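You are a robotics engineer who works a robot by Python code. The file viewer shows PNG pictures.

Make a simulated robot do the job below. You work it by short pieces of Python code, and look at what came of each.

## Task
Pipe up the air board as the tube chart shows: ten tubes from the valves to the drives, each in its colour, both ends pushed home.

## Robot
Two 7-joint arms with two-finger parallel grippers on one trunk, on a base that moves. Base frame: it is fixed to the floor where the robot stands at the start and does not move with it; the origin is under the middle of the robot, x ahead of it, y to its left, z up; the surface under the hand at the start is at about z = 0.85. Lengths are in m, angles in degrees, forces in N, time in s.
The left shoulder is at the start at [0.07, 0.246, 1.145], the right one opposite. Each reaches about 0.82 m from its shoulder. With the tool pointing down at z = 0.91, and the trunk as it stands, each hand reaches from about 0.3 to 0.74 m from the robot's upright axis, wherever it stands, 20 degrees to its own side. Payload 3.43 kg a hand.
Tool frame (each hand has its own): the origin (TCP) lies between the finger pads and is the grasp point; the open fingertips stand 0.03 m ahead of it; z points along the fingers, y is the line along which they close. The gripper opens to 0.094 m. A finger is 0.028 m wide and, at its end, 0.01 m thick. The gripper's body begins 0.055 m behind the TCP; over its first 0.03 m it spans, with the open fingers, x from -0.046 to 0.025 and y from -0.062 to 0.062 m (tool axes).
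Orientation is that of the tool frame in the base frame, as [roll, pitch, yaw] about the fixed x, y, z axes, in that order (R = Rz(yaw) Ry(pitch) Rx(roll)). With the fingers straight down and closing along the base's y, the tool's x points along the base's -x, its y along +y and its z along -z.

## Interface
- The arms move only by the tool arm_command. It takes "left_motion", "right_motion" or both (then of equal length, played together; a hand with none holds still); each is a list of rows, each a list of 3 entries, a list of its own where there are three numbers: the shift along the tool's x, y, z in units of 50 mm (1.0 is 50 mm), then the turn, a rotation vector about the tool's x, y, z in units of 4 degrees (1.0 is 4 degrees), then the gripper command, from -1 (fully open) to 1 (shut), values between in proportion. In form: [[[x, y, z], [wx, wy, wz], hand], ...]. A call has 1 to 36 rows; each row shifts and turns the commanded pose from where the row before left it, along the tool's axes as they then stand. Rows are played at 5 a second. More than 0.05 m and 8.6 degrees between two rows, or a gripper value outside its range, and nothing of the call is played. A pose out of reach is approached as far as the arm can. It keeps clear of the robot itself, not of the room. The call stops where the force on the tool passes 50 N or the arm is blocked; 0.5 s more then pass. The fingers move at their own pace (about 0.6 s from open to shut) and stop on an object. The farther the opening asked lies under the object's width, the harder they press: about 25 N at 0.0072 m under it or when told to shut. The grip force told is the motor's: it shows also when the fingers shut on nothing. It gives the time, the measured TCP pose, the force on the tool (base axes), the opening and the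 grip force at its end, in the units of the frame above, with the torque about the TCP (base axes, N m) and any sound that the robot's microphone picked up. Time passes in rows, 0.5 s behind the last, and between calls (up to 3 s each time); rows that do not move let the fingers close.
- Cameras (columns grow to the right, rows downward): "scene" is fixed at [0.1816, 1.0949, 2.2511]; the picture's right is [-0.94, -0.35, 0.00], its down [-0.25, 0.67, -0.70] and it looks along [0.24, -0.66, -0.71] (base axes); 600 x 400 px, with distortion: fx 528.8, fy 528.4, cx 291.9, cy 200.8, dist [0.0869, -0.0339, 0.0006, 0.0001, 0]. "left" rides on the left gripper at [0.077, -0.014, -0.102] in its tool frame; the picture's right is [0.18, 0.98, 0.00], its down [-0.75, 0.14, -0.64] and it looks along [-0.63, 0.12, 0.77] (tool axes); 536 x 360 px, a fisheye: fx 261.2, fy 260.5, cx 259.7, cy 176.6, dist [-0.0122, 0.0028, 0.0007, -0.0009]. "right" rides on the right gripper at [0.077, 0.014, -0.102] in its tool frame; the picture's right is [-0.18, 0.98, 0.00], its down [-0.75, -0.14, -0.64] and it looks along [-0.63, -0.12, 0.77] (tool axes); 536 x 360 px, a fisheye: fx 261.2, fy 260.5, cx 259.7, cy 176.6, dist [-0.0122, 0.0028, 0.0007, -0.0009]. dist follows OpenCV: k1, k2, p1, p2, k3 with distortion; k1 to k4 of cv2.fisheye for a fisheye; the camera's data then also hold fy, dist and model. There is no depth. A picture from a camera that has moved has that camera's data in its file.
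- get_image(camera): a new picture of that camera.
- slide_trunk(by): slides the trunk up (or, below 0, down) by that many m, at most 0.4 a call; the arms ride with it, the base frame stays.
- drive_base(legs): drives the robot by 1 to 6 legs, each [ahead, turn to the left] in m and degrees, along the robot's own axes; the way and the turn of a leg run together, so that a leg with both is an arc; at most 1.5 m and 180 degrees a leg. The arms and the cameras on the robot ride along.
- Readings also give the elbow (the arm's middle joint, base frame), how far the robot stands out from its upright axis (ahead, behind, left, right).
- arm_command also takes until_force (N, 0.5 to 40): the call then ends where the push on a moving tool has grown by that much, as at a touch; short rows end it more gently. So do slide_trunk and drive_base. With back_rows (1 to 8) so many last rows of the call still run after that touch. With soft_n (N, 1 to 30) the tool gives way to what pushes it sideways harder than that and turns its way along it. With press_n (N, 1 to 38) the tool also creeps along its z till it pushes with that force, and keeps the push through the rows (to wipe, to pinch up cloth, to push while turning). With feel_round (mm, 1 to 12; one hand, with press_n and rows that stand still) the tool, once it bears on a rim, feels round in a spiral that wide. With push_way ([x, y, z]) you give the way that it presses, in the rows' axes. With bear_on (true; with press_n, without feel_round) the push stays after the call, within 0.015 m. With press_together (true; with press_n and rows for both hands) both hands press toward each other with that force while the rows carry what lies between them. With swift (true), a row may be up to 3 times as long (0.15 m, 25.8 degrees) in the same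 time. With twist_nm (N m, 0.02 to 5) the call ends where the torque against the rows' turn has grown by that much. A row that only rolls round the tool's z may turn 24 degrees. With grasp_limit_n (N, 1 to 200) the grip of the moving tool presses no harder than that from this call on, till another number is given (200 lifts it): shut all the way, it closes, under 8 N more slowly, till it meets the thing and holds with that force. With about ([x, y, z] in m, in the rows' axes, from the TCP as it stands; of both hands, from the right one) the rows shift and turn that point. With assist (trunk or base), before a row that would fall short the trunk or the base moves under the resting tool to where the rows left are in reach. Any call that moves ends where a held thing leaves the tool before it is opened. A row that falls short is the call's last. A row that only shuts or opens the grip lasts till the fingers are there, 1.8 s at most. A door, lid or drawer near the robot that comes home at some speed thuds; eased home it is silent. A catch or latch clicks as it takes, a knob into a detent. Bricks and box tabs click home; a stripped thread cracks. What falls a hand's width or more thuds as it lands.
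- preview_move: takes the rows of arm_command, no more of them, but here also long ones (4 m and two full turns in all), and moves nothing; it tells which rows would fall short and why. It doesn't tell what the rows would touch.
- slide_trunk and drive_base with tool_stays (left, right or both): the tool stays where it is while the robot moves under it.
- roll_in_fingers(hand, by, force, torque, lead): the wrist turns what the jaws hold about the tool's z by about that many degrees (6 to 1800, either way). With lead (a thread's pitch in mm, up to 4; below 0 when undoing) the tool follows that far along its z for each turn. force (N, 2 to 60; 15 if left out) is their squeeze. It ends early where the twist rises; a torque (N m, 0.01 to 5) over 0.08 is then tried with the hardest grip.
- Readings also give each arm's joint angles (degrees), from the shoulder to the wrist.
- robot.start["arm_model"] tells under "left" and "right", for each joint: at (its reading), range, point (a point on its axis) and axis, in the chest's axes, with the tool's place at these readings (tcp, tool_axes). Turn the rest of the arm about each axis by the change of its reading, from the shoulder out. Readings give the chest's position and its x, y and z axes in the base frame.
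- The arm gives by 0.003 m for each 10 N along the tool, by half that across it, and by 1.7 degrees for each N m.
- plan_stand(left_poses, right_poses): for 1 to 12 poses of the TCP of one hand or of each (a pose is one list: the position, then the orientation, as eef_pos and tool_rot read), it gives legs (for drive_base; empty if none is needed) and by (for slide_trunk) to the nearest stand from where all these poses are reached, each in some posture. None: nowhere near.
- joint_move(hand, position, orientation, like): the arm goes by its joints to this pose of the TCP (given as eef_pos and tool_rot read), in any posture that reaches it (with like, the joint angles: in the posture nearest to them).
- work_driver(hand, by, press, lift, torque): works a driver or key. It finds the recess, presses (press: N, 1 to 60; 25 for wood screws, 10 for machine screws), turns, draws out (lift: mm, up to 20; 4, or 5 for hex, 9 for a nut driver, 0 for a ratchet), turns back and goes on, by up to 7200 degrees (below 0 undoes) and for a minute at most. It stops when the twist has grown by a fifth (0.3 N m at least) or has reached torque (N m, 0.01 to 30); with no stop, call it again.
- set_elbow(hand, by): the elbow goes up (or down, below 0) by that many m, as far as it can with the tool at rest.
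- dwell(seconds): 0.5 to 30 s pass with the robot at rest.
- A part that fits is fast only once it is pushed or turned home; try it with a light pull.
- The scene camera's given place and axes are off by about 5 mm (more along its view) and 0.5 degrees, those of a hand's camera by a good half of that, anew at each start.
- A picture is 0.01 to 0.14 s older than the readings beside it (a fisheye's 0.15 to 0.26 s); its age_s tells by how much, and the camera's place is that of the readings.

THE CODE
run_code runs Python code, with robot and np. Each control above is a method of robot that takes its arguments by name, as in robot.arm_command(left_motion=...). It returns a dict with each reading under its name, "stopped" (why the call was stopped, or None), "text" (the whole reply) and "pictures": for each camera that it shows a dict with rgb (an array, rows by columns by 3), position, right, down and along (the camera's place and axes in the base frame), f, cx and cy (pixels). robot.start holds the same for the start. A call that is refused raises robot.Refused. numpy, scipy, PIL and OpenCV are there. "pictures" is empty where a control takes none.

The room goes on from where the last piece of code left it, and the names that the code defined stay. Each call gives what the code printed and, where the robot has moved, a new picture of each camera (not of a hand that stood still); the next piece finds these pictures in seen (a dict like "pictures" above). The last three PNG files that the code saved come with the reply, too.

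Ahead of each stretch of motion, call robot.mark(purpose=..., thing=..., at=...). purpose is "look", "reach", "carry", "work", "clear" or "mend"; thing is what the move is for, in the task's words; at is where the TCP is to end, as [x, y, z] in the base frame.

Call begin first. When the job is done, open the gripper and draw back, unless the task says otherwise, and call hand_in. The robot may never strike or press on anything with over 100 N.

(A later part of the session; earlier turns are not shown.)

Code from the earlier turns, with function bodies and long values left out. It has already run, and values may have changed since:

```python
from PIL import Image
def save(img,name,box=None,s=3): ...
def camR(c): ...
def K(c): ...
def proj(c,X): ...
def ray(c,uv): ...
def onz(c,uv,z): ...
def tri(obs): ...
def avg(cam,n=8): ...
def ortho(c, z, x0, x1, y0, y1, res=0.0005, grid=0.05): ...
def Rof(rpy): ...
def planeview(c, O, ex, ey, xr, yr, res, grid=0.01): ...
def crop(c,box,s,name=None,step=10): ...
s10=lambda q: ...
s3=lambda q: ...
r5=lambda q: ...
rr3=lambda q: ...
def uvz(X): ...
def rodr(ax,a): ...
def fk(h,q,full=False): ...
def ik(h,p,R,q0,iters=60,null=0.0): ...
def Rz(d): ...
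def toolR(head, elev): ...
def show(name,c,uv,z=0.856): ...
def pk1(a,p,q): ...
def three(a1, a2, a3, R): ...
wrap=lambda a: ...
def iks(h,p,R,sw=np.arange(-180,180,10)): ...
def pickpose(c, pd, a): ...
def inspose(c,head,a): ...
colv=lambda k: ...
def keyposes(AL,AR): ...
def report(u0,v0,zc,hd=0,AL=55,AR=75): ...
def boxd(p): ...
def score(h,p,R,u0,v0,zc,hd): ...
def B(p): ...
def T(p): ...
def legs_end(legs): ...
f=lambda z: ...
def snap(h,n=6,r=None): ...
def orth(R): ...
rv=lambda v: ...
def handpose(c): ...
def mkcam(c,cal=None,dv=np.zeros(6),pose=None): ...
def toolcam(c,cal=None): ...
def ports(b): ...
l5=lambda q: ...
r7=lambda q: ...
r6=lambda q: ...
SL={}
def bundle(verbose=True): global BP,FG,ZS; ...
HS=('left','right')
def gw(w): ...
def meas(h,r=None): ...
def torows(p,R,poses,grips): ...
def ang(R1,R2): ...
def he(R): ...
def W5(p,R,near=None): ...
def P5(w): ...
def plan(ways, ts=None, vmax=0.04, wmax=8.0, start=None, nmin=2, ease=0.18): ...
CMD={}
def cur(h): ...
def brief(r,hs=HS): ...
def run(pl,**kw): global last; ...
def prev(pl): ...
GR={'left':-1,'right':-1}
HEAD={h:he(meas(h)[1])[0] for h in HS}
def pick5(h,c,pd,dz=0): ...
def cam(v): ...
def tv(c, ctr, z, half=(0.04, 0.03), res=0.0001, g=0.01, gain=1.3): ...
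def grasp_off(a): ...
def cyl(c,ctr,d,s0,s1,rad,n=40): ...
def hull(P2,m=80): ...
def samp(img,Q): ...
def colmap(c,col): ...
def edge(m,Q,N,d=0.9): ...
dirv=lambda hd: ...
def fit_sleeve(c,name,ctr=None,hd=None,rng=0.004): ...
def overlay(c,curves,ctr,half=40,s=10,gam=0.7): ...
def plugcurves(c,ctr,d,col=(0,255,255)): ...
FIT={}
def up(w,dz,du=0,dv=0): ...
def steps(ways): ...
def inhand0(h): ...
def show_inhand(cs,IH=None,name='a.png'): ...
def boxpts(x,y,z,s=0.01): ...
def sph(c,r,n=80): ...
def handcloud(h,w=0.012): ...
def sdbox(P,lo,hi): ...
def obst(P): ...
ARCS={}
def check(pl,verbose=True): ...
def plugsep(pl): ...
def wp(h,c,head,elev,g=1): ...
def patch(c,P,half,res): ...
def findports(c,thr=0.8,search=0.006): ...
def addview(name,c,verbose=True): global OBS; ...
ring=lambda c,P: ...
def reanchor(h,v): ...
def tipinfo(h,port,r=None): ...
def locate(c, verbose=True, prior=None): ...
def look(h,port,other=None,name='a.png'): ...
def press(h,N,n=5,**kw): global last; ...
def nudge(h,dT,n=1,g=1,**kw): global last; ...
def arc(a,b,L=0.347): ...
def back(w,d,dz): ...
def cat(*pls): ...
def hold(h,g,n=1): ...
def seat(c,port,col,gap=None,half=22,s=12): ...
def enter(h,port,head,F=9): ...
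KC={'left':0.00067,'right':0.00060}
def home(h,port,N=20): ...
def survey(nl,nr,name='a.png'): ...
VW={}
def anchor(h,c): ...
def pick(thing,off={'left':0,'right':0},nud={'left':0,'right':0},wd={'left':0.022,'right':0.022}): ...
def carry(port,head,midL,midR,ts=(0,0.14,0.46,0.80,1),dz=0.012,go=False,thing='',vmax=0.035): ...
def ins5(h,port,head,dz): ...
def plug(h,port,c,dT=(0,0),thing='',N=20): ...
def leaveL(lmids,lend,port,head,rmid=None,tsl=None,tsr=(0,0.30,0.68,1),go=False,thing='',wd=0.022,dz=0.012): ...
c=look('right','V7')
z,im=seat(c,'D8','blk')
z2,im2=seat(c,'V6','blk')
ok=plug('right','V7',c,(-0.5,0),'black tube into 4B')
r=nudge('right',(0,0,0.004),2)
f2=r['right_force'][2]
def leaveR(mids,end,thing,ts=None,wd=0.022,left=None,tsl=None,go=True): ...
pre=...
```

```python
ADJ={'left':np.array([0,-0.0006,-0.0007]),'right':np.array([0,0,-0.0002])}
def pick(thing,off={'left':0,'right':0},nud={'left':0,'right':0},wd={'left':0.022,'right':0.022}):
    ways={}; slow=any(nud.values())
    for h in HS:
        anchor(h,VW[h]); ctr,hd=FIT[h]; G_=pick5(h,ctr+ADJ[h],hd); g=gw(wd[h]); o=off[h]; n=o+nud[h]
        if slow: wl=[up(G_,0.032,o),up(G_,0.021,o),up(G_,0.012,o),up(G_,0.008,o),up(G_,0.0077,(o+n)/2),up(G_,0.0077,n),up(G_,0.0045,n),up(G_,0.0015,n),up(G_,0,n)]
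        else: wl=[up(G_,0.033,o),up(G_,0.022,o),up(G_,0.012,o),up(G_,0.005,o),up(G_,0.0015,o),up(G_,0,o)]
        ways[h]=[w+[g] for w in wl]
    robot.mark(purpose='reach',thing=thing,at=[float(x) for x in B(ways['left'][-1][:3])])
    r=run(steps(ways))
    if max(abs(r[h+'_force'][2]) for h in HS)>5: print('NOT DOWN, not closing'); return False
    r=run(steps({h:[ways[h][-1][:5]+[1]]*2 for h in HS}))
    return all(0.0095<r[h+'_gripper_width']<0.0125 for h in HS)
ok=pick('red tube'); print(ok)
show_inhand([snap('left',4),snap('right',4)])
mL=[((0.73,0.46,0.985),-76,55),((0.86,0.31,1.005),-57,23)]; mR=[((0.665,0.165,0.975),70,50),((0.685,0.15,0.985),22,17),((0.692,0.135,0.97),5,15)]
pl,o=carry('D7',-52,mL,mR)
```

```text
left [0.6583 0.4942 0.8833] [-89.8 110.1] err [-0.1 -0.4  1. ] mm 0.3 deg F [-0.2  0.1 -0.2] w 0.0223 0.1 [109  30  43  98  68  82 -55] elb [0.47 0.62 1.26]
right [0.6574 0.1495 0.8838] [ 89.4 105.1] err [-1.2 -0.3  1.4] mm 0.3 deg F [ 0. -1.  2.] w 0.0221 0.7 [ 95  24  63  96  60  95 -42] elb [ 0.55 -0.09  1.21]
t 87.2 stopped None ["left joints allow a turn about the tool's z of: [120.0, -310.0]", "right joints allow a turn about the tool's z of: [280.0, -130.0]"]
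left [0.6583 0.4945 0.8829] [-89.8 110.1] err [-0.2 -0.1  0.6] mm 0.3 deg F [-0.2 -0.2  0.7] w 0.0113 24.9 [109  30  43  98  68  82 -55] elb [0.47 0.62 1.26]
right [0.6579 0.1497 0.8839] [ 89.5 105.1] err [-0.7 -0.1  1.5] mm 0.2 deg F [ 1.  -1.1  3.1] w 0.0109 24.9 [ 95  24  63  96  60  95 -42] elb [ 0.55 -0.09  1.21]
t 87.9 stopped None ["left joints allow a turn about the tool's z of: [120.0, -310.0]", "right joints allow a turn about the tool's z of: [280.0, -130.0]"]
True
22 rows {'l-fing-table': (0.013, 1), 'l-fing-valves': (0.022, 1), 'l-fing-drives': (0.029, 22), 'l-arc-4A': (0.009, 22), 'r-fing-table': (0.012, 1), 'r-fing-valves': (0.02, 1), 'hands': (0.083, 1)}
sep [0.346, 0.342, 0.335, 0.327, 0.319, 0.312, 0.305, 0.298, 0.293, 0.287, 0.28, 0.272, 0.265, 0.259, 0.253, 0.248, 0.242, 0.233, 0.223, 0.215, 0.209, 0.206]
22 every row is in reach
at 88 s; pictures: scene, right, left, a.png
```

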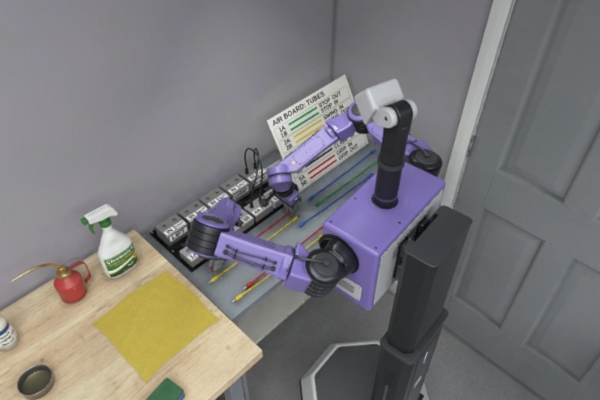

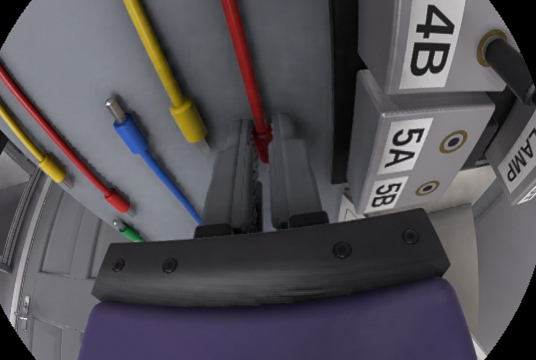

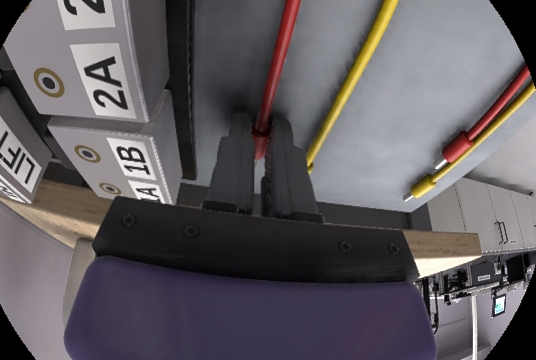

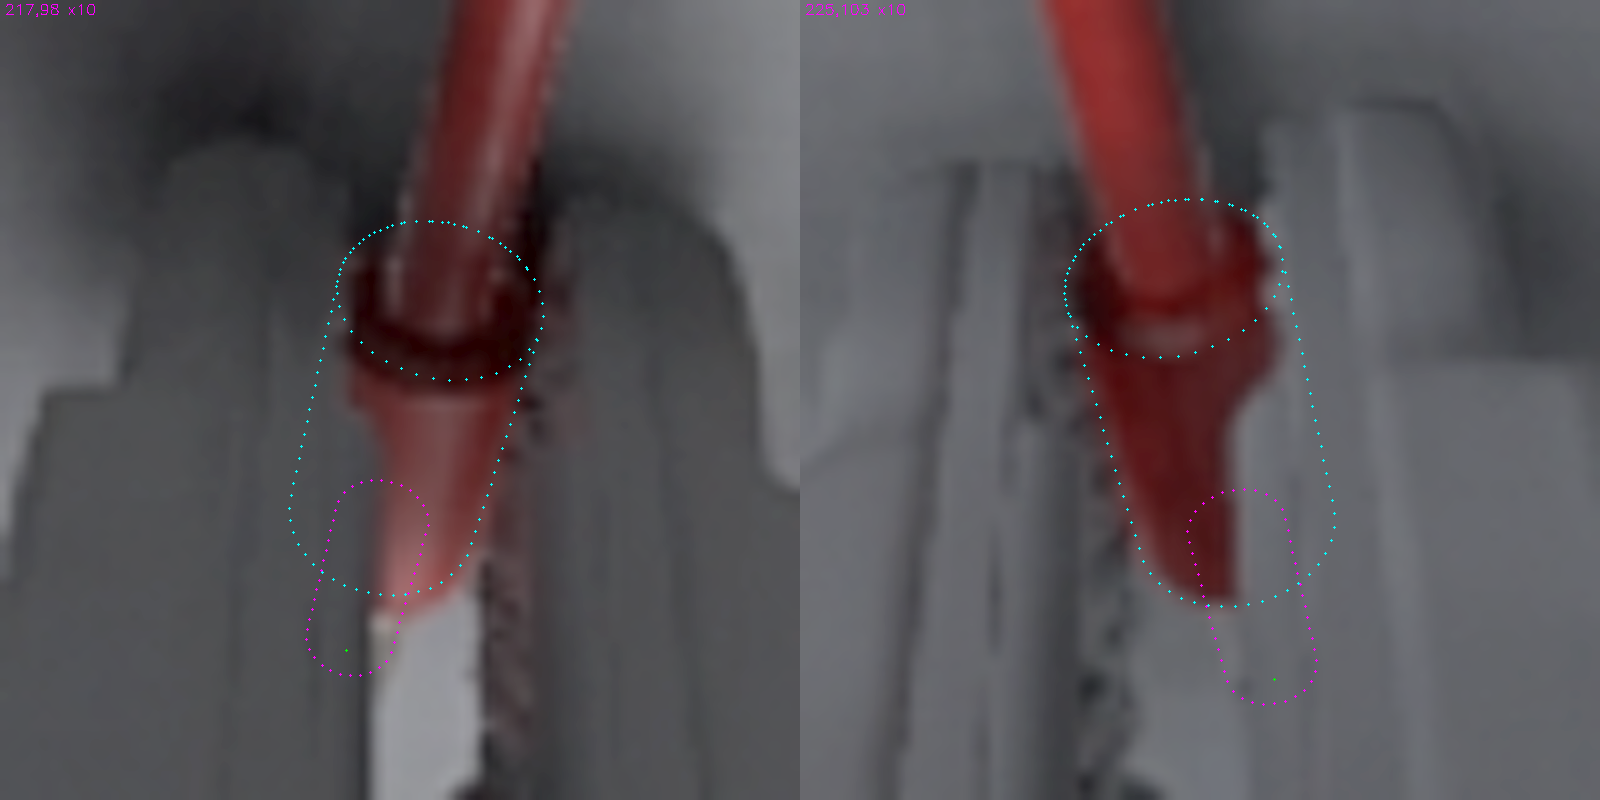

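```python
pl,o=carry('D7',-53,mL,mR,go=True,thing='red tube')
c=look('left','D7','right'); crop(snap('scene'),(180,110,360,260),6,'c.png');
```

```text
22 rows {'l-fing-table': (0.013, 1), 'l-fing-valves': (0.022, 1), 'l-fing-drives': (0.029, 22), 'l-arc-4A': (0.01, 22), 'r-fing-table': (0.012, 1), 'r-fing-valves': (0.02, 1), 'hands': (0.083, 1)}
sep [0.346, 0.342, 0.335, 0.327, 0.319, 0.312, 0.305, 0.298, 0.293, 0.287, 0.28, 0.272, 0.265, 0.259, 0.253, 0.248, 0.242, 0.233, 0.223, 0.215, 0.209, 0.206]
22 every row is in reach
left [0.8667 0.233  0.9647] [-53.1  21.3] err [ 1.1 -1.   2.8] mm 0.1 deg F [-0.2  0.6 -0.5] w 0.0112 25.2 [ 73  18  88  62 133  17 -66] elb [0.49 0.56 1.12]
right [0.6653 0.1327 0.9807] [ 5.2 15.1] err [ 0.2  0.1 -0.3] mm 0.3 deg F [-0.2  0.4  0.4] w 0.0109 24.9 [ 42  52 101 134 -54  95  59] elb [ 0.43 -0.22  1.05]
t 92.8 stopped None ["left joints allow a turn about the tool's z of: [120.0, -250.0]", "right joints allow a turn about the tool's z of: [140.0, -320.0]"]
left ports ['V9'] shift [ 0.9  0.8 -1.2] res 0.18
tip-port [ 0.8  0.5 13.2] axis [-0.015  0.019 -1.   ]
right ports ['V2', 'V3', 'V4', 'V5', 'D7'] shift [-0.9  0.   0.3] res 0.13
at 94 s; pictures: scene, right, left, a.png, c.png
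```

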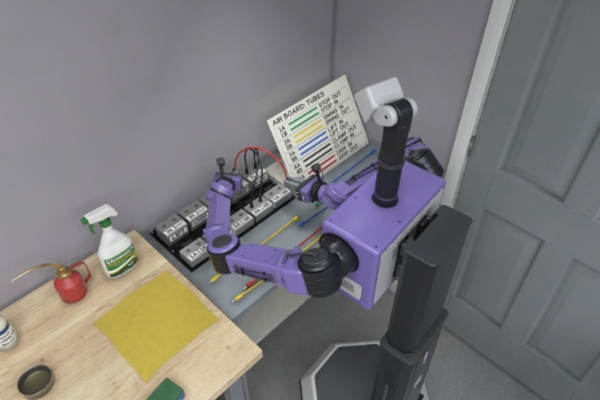

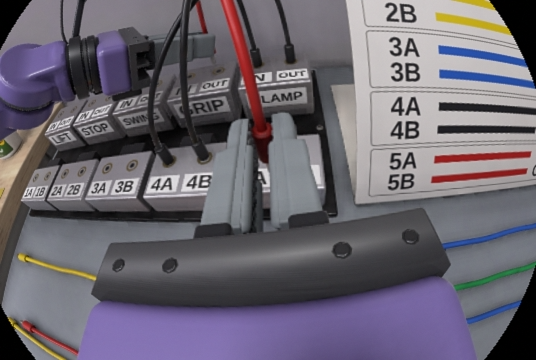

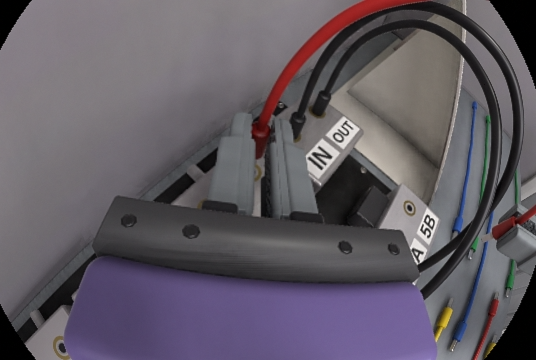

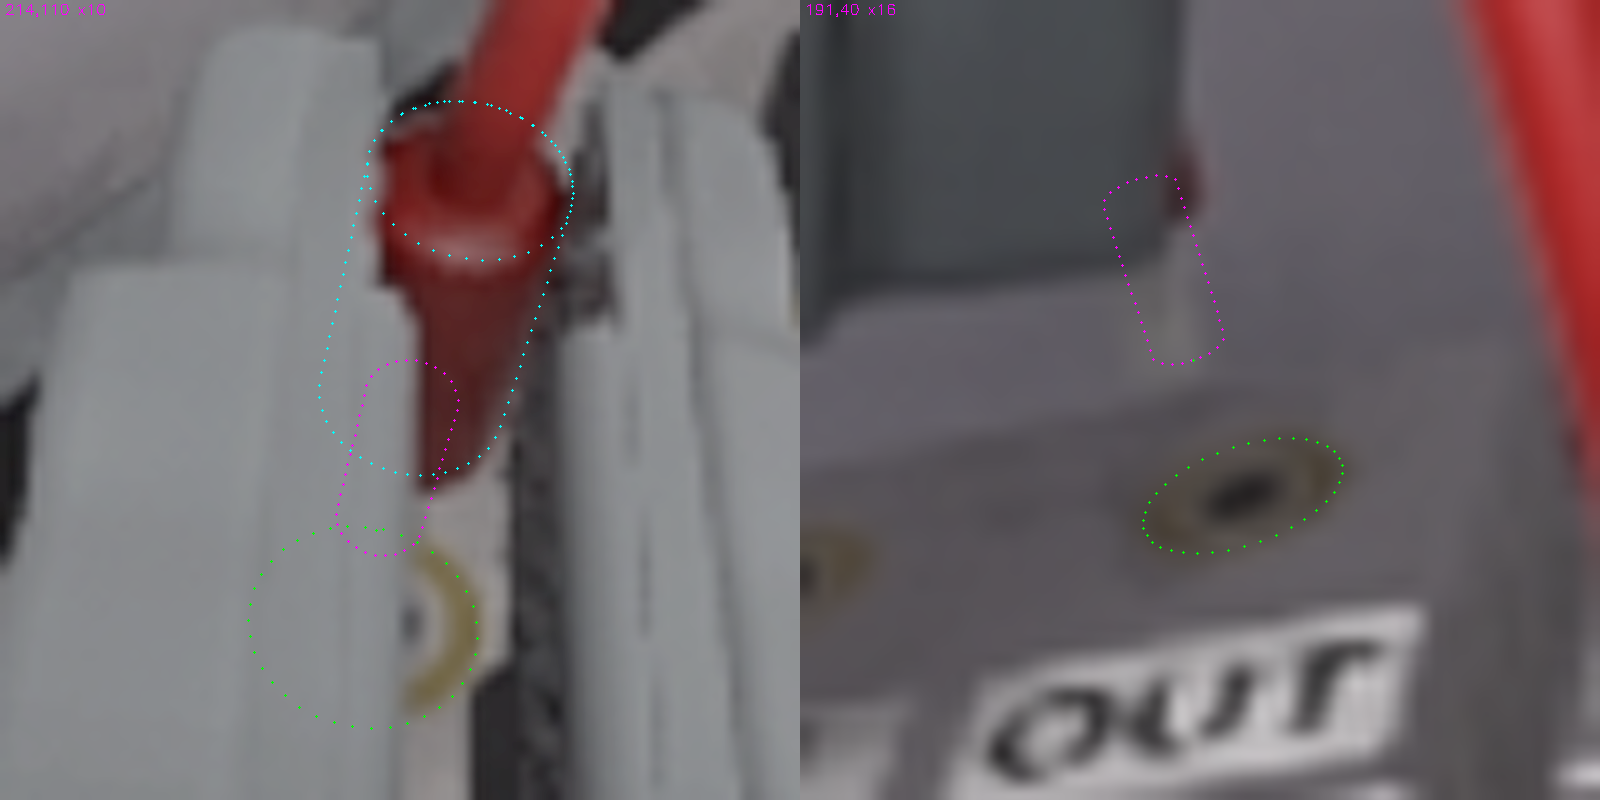

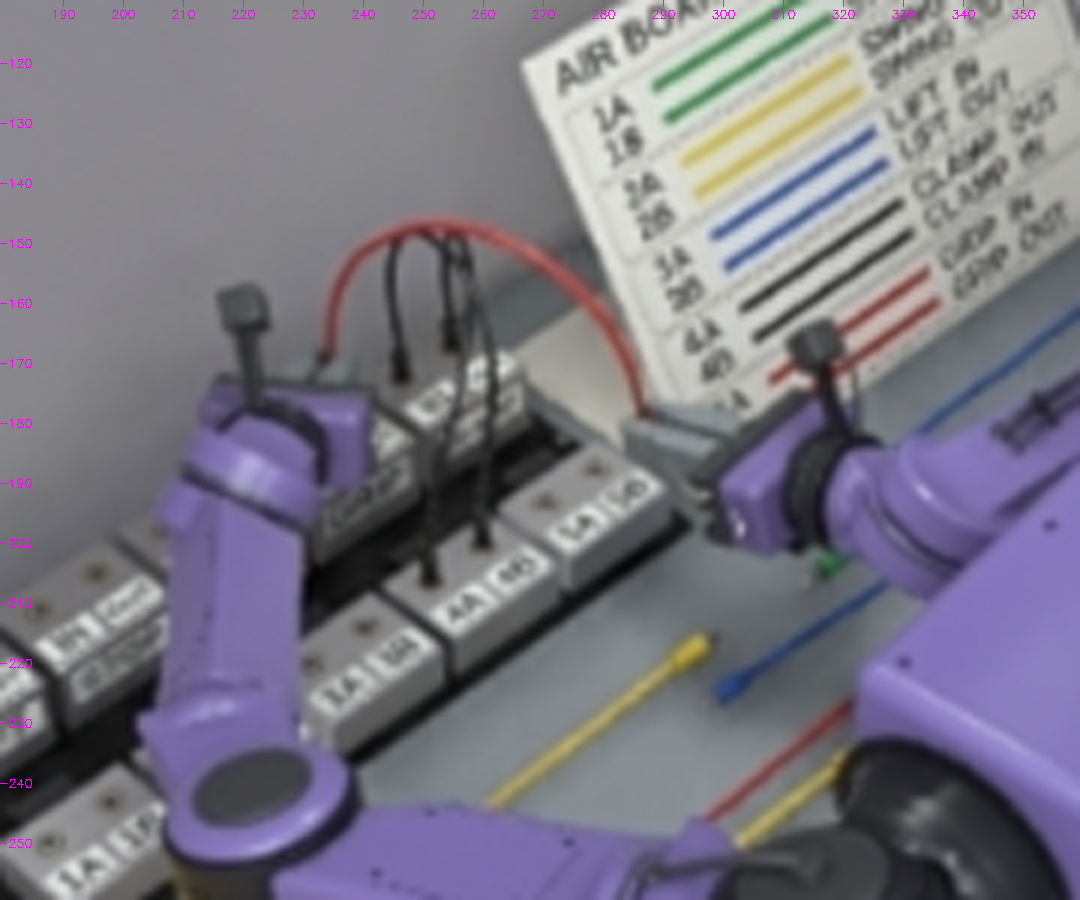

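```python
ok=plug('left','D7',c,(-0.3,0.4),'red tube into GRIP OUT'); print(ok)
if ok:
    pre=pick5('left',T(SL['red2L']),90,0.04)
    pl,o=leaveL([[0.75,0.37,1.01,-62,38],[0.55,0.45,0.975,-86,95]],pre,'V9',0,go=True,thing='red tube to 5B',wd=0.017,tsr=(0,0.2,0.6,1))
    c=look('right','V9'); z,im=seat(c,'D7','red'); Image.fromarray(im).save('c.png')
```

```text
left [0.8653 0.2327 0.9415] [-53.   20.9] err [-0.3 -1.3  0.6] mm 0.4 deg F [ 2.1 -3.3  3. ] w 0.0112 24.9 [ 69  17  92  58 132  18 -71] elb [0.49 0.55 1.1 ]
t 96.1 stopped None ["left joints allow a turn about the tool's z of: [110.0, -260.0]"]
entered [ 0.5 -1.5 -8. ]
left [0.8653 0.2335 0.9357] [-52.9  20.3]  F [ 1.6  0.6 10.9] w 0.0112 25.6 [ 67  16  94  57 132  19 -74] elb [0.49 0.55 1.09]
t 97.7 stopped None ["left joints allow a turn about the tool's z of: [110.0, -260.0]", 'heard: snap']
snap True depth -14.0
left [0.8655 0.2331 0.9361] [-53.   21.2]  F [-0.2 -0.1 -3.4] w 0.0112 25.0 [ 68  16  92  58 131  18 -71] elb [0.49 0.55 1.09]
t 99.1 stopped None ["left joints allow a turn about the tool's z of: [110.0, -260.0]"]
pull -3.4 depth -14.0 compliance 0.00063
True
18 rows {'l-body-drives': (0.008, 1), 'l-fing-drives': (0.005, 1), 'l-arc-4A': (0.012, 1), 'r-fing-valves': (0.029, 18), 'hands': (0.123, 1)}
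18 every row is in reach
left [0.5246 0.4557 0.9213] [-90. 110.] err [ 0.9 -4.1 -1.7] mm 0.1 deg F [-0.2 -0.5 -0.8] w 0.0166 0.1 [127  28  35 129  72  75 -31] elb [0.44 0.61 1.34]
right [0.7235 0.1182 0.9384] [ 0.1 15. ] err [-0.8 -0.6 -1.1] mm 0.3 deg F [-0.  -0.1  0.4] w 0.0109 24.6 [ 43  48 101 119 -52  90  66] elb [ 0.44 -0.2   1.04]
t 103.9 stopped None ["left joints allow a turn about the tool's z of: [140.0, -270.0]", "right joints allow a turn about the tool's z of: [130.0, -320.0]"]
right ports ['V2', 'D2', 'V3', 'D3', 'V4', 'V5', 'D6'] shift [-0.1 -0.3 -0.3] res 0.12
tip-port [-0.9 -0.5 11.2] axis [-0.  0. -1.]
at 104 s; pictures: scene, right, left, a.png, c.png
```

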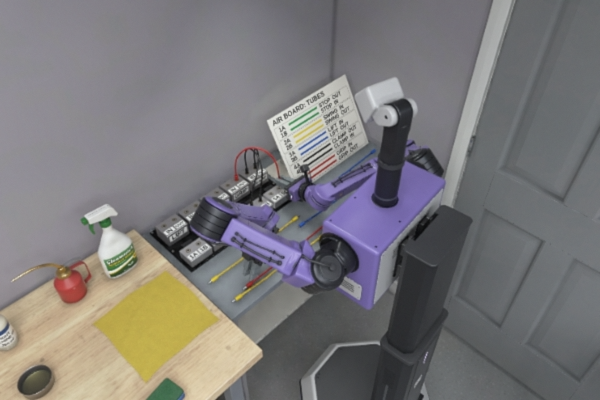

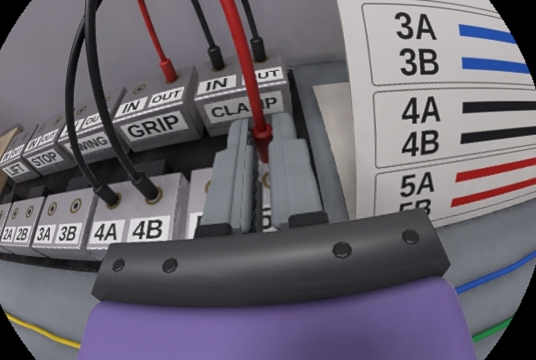

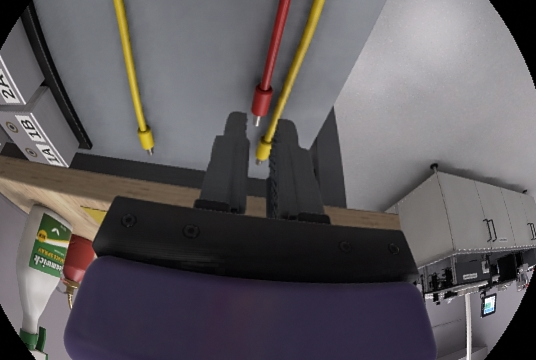

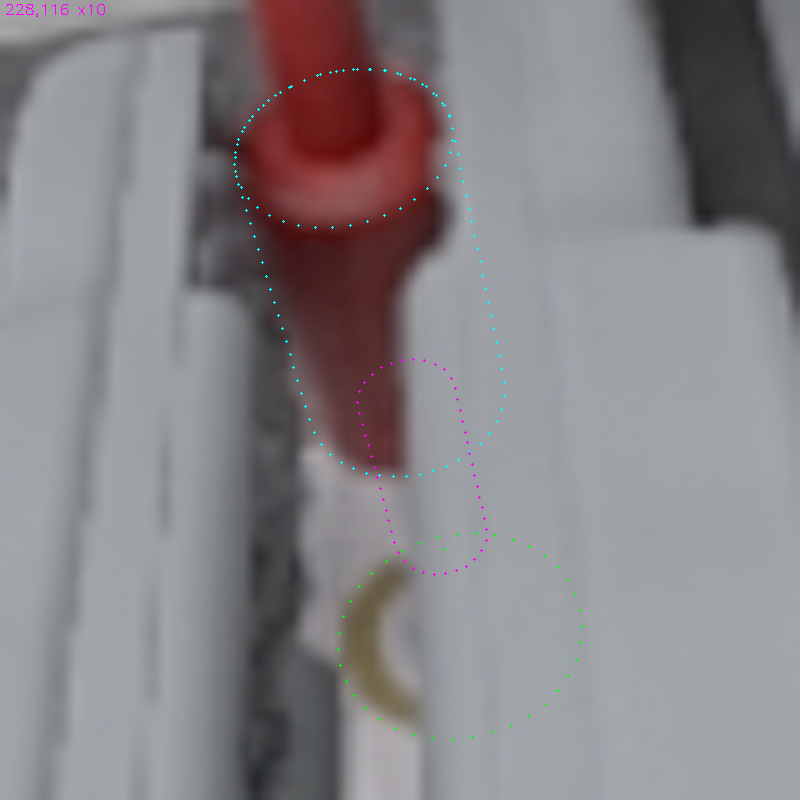

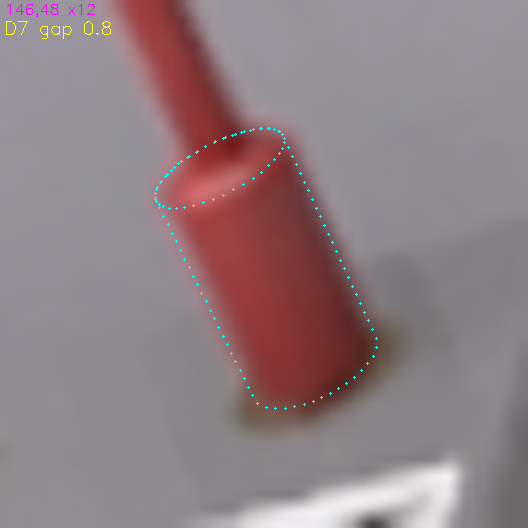

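```python
ok=plug('right','V9',c,(0,0),'red tube into 5B'); print(ok)
if ok:
    ARCS['5B']=arc('D7','V9')
    pre=pick5('right',T(SL['red2R']),-90,0.04)
    pl,o=leaveR([[0.625,0.13,0.95,52,48],[0.545,0.12,0.94,85,95]],pre,'second red tube',wd=0.02,go=False)
```

```text
right [0.7247 0.1186 0.9199] [-0.  15.4] err [ 0.5 -0.1  1.4] mm 0.1 deg F [0.  0.  2.4] w 0.0109 25.0 [ 41  46 101 117 -53  87  68] elb [ 0.43 -0.19  1.03]
t 105.8 stopped None ["right joints allow a turn about the tool's z of: [120.0, -320.0]"]
entered [-0.  -0.  -6.8]
right [0.724  0.1191 0.9128] [-0.1 14.8]  F [-0.6 -1.1  9.5] w 0.0109 25.0 [ 40  46 100 115 -54  87  70] elb [ 0.43 -0.19  1.03]
t 107.1 stopped None ["right joints allow a turn about the tool's z of: [120.0, -320.0]", 'heard: snap']
snap True depth -14.0
right [0.7245 0.1187 0.9121] [-0.1 15.9]  F [-0.4  0.7 -4. ] w 0.0109 25.3 [ 41  46 100 116 -53  87  69] elb [ 0.44 -0.19  1.04]
t 108.2 stopped None ["right joints allow a turn about the tool's z of: [120.0, -320.0]"]
pull -4.0 depth -15.3 compliance 0.00062
True
21 rows {'r-fing-valves': (0.004, 1), 'r-fing-chart': (0.022, 1), 'r-arc-5B': (0.009, 1), 'hands': (0.078, 21)}
21 every row is in reach
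at 108 s; pictures: scene, right
```

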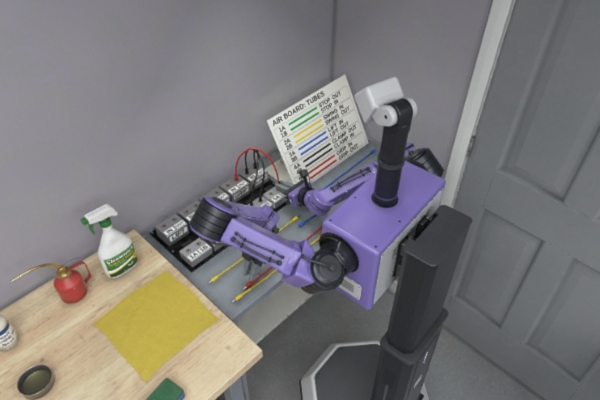

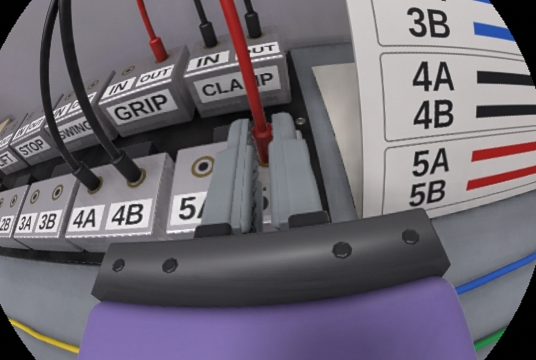

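```python
pl,o=leaveR([[0.625,0.13,0.95,52,48],[0.545,0.12,0.94,85,95]],pre,'second red tube',wd=0.02)
survey('red2L','red2R')
```

```text
21 rows {'r-fing-valves': (0.004, 1), 'r-fing-chart': (0.022, 1), 'r-arc-5B': (0.009, 1), 'hands': (0.078, 21)}
21 every row is in reach
right [0.5281 0.1145 0.9251] [ 89.9 104.8] err [ 1.6 -0.2  2.5] mm 0.2 deg F [-0.2  0.   0.5] w 0.0206 0.2 [ 91  40  71 128  45 110 -31] elb [ 0.52 -0.16  1.2 ]
t 113.5 stopped None ["right joints allow a turn about the tool's z of: [250.0, -150.0]"]
red2L [0.5242 0.4723 0.8556] 91.3 score 6.0 moved [ 0.5 -0.6  0. ] pose-cmd [ 0.7 -3.8 -2.2]
red2R [0.5253 0.1029 0.8556] -89.1 score 5.5 moved [-1.2 -0.7  0. ] pose-cmd [ 0.9 -0.6  1.9]
at 113 s; pictures: scene, right, a.png
```

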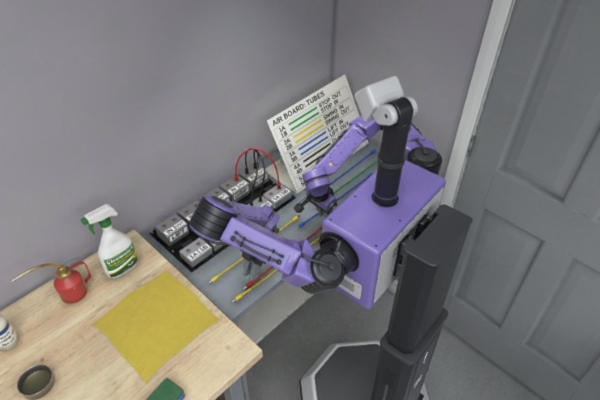

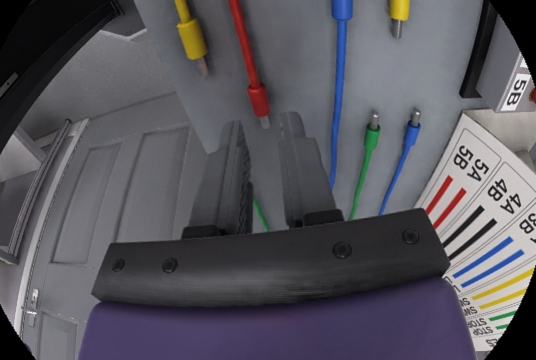

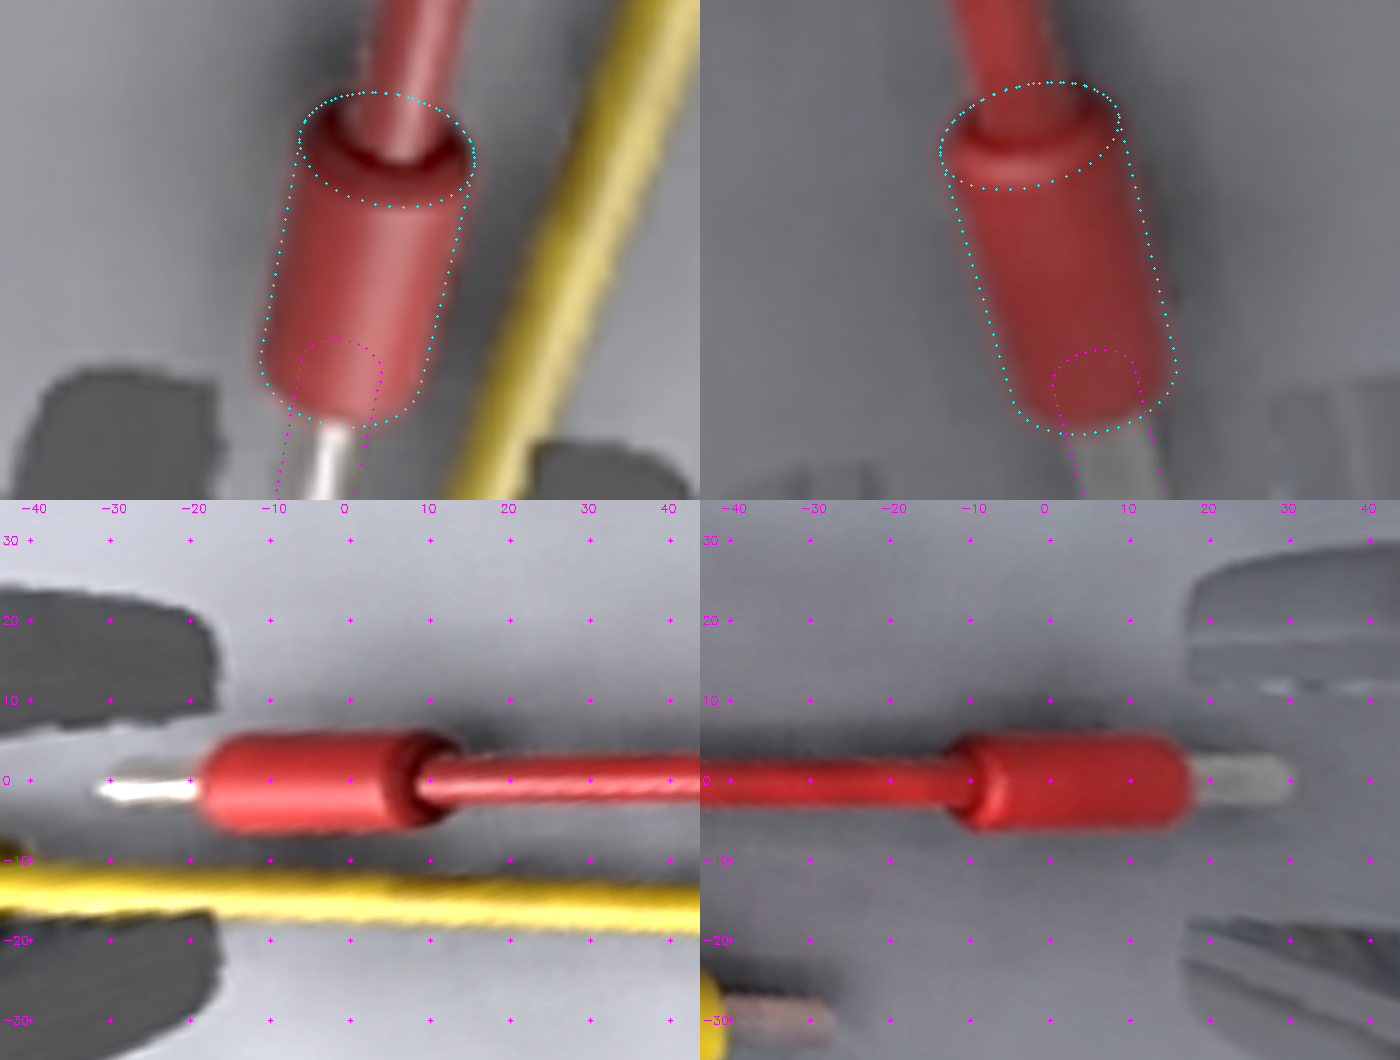

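```python
ADJ['left']=np.array([0,-0.0003,-0.0005])
ok=pick('second red tube',off={'left':0.0018,'right':0},nud={'left':0.0085,'right':0},wd={'left':0.0166,'right':0.0205}); print(ok)
show_inhand([snap('left',4),snap('right',4)])
mL=[((0.66,0.44,0.985),-74,55),((0.845,0.34,1.005),-52,23)]; mR=[((0.625,0.15,0.97),70,50),((0.68,0.165,0.985),22,17),((0.695,0.165,0.97),5,15)]
pl,o=carry('D6',-47,mL,mR)
```

```text
left [0.5335 0.4592 0.8832] [-88.5 110. ] err [-1.3  0.3  0.7] mm 0.2 deg F [-0.7 -0.9 -0.1] w 0.0166 0.1 [119  26  34 124  68  72 -28] elb [0.46 0.6  1.31]
right [0.5251 0.1135 0.8833] [ 90.9 105.2] err [ 0.  -0.3  0.9] mm 0.4 deg F [2.1 0.3 2.6] w 0.021 0.7 [ 87  38  68 126  41 105 -29] elb [ 0.53 -0.15  1.18]
t 115.6 stopped None ["left joints allow a turn about the tool's z of: [150.0, -280.0]", "right joints allow a turn about the tool's z of: [260.0, -160.0]"]
left [0.5338 0.4596 0.8829] [-88.5 110. ] err [-1.1  0.7  0.4] mm 0.2 deg F [-0.5  0.6  0.5] w 0.0112 24.7 [119  26  34 124  68  72 -28] elb [0.46 0.6  1.31]
right [0.5255 0.1136 0.8832] [ 91.  105.2] err [ 0.4 -0.3  0.8] mm 0.2 deg F [ 0.9 -0.   3.1] w 0.0112 25.1 [ 87  38  68 126  41 105 -29] elb [ 0.53 -0.15  1.18]
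t 116.4 stopped None ["left joints allow a turn about the tool's z of: [150.0, -280.0]", "right joints allow a turn about the tool's z of: [260.0, -160.0]"]
True
22 rows {'l-fing-table': (0.013, 1), 'l-fing-drives': (0.029, 22), 'l-arc-5B': (0.025, 22), 'r-fing-table': (0.012, 1), 'hands': (0.083, 1)}
sep [0.346, 0.343, 0.336, 0.327, 0.317, 0.308, 0.299, 0.29, 0.283, 0.278, 0.271, 0.265, 0.259, 0.255, 0.251, 0.248, 0.245, 0.238, 0.228, 0.218, 0.212, 0.209]
22 every row is in reach
at 116 s; pictures: scene, right, left, a.png
```

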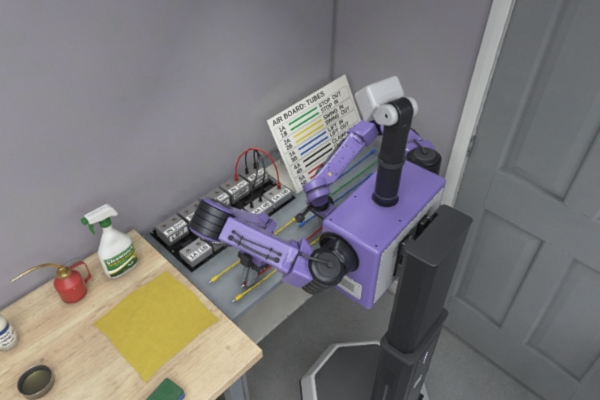

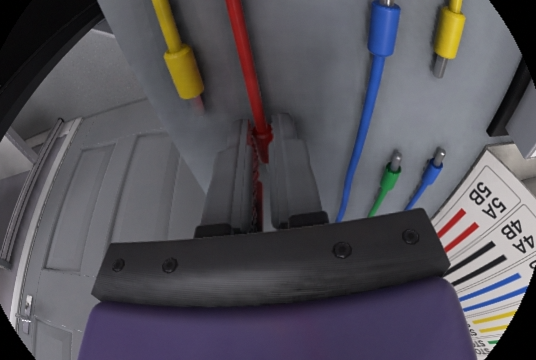

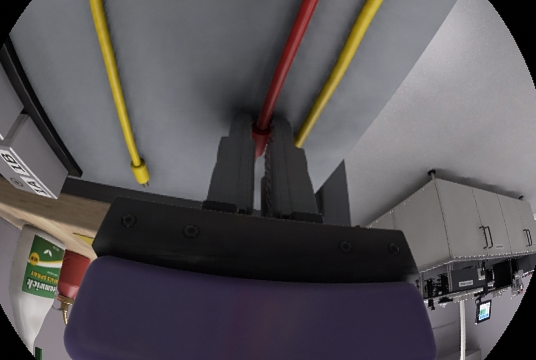

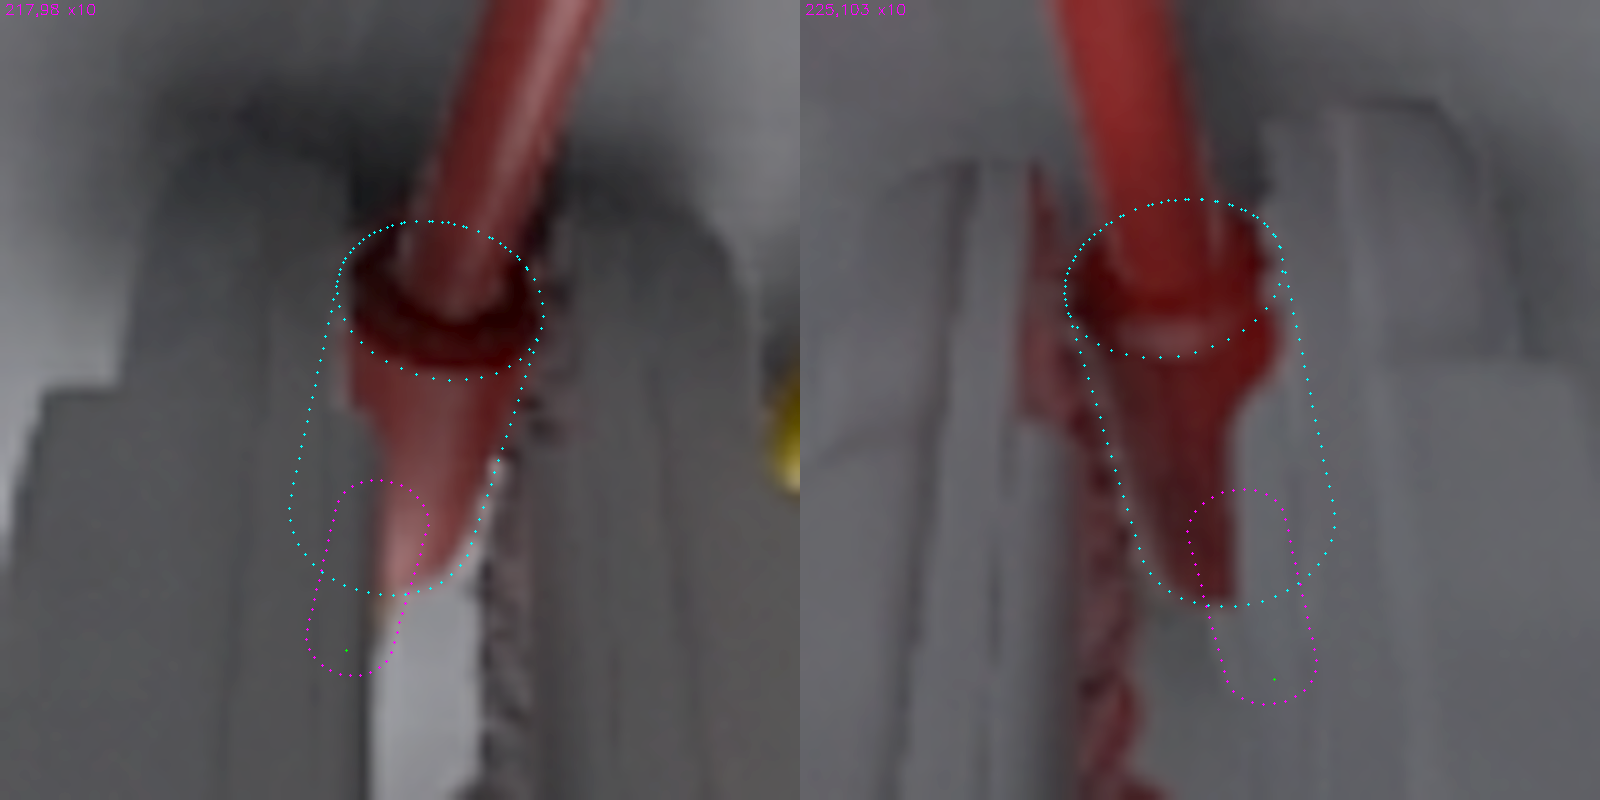

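```python
mL=[((0.67,0.44,0.985),-77,55),((0.85,0.345,1.005),-62,24)]
pl,o=carry('D6',-58,mL,mR,go=True,thing='second red tube')
c=look('left','D6','right'); crop(snap('scene'),(180,110,360,260),6,'c.png');
```

```text
22 rows {'l-fing-table': (0.013, 1), 'l-fing-drives': (0.029, 22), 'l-arc-5B': (0.027, 22), 'r-fing-table': (0.012, 1), 'hands': (0.083, 1)}
sep [0.346, 0.343, 0.335, 0.327, 0.317, 0.308, 0.299, 0.291, 0.284, 0.279, 0.274, 0.268, 0.264, 0.261, 0.258, 0.255, 0.252, 0.243, 0.231, 0.22, 0.212, 0.208]
22 every row is in reach
left [0.8681 0.2792 0.9622] [-58.1  21.4] err [0.5 1.7 0.3] mm 0.1 deg F [0.2 0.5 0.6] w 0.0111 25.2 [ 73  22  90  59 141  29 -84] elb [0.49 0.58 1.12]
right [0.669  0.1622 0.9805] [ 5.2 15.4] err [ 0.9 -0.5 -0.5] mm 0.5 deg F [0.2 0.2 0.1] w 0.0112 24.8 [ 39  44 104 130 -56  98  53] elb [ 0.43 -0.18  1.03]
t 121.5 stopped None ["left joints allow a turn about the tool's z of: [100.0, -270.0]", "right joints allow a turn about the tool's z of: [140.0, -310.0]"]
left ports ['V8'] shift [-0.1  0.1 -0. ] res 0.02
tip-port [ 0.3  1.5 12.6] axis [-0.014  0.02  -1.   ]
right ports ['V1', 'V2', 'V3', 'V4', 'D4', 'V5', 'D6'] shift [-0.6 -0.4 -0.3] res 0.12
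at 123 s; pictures: scene, right, left, a.png, c.png
```

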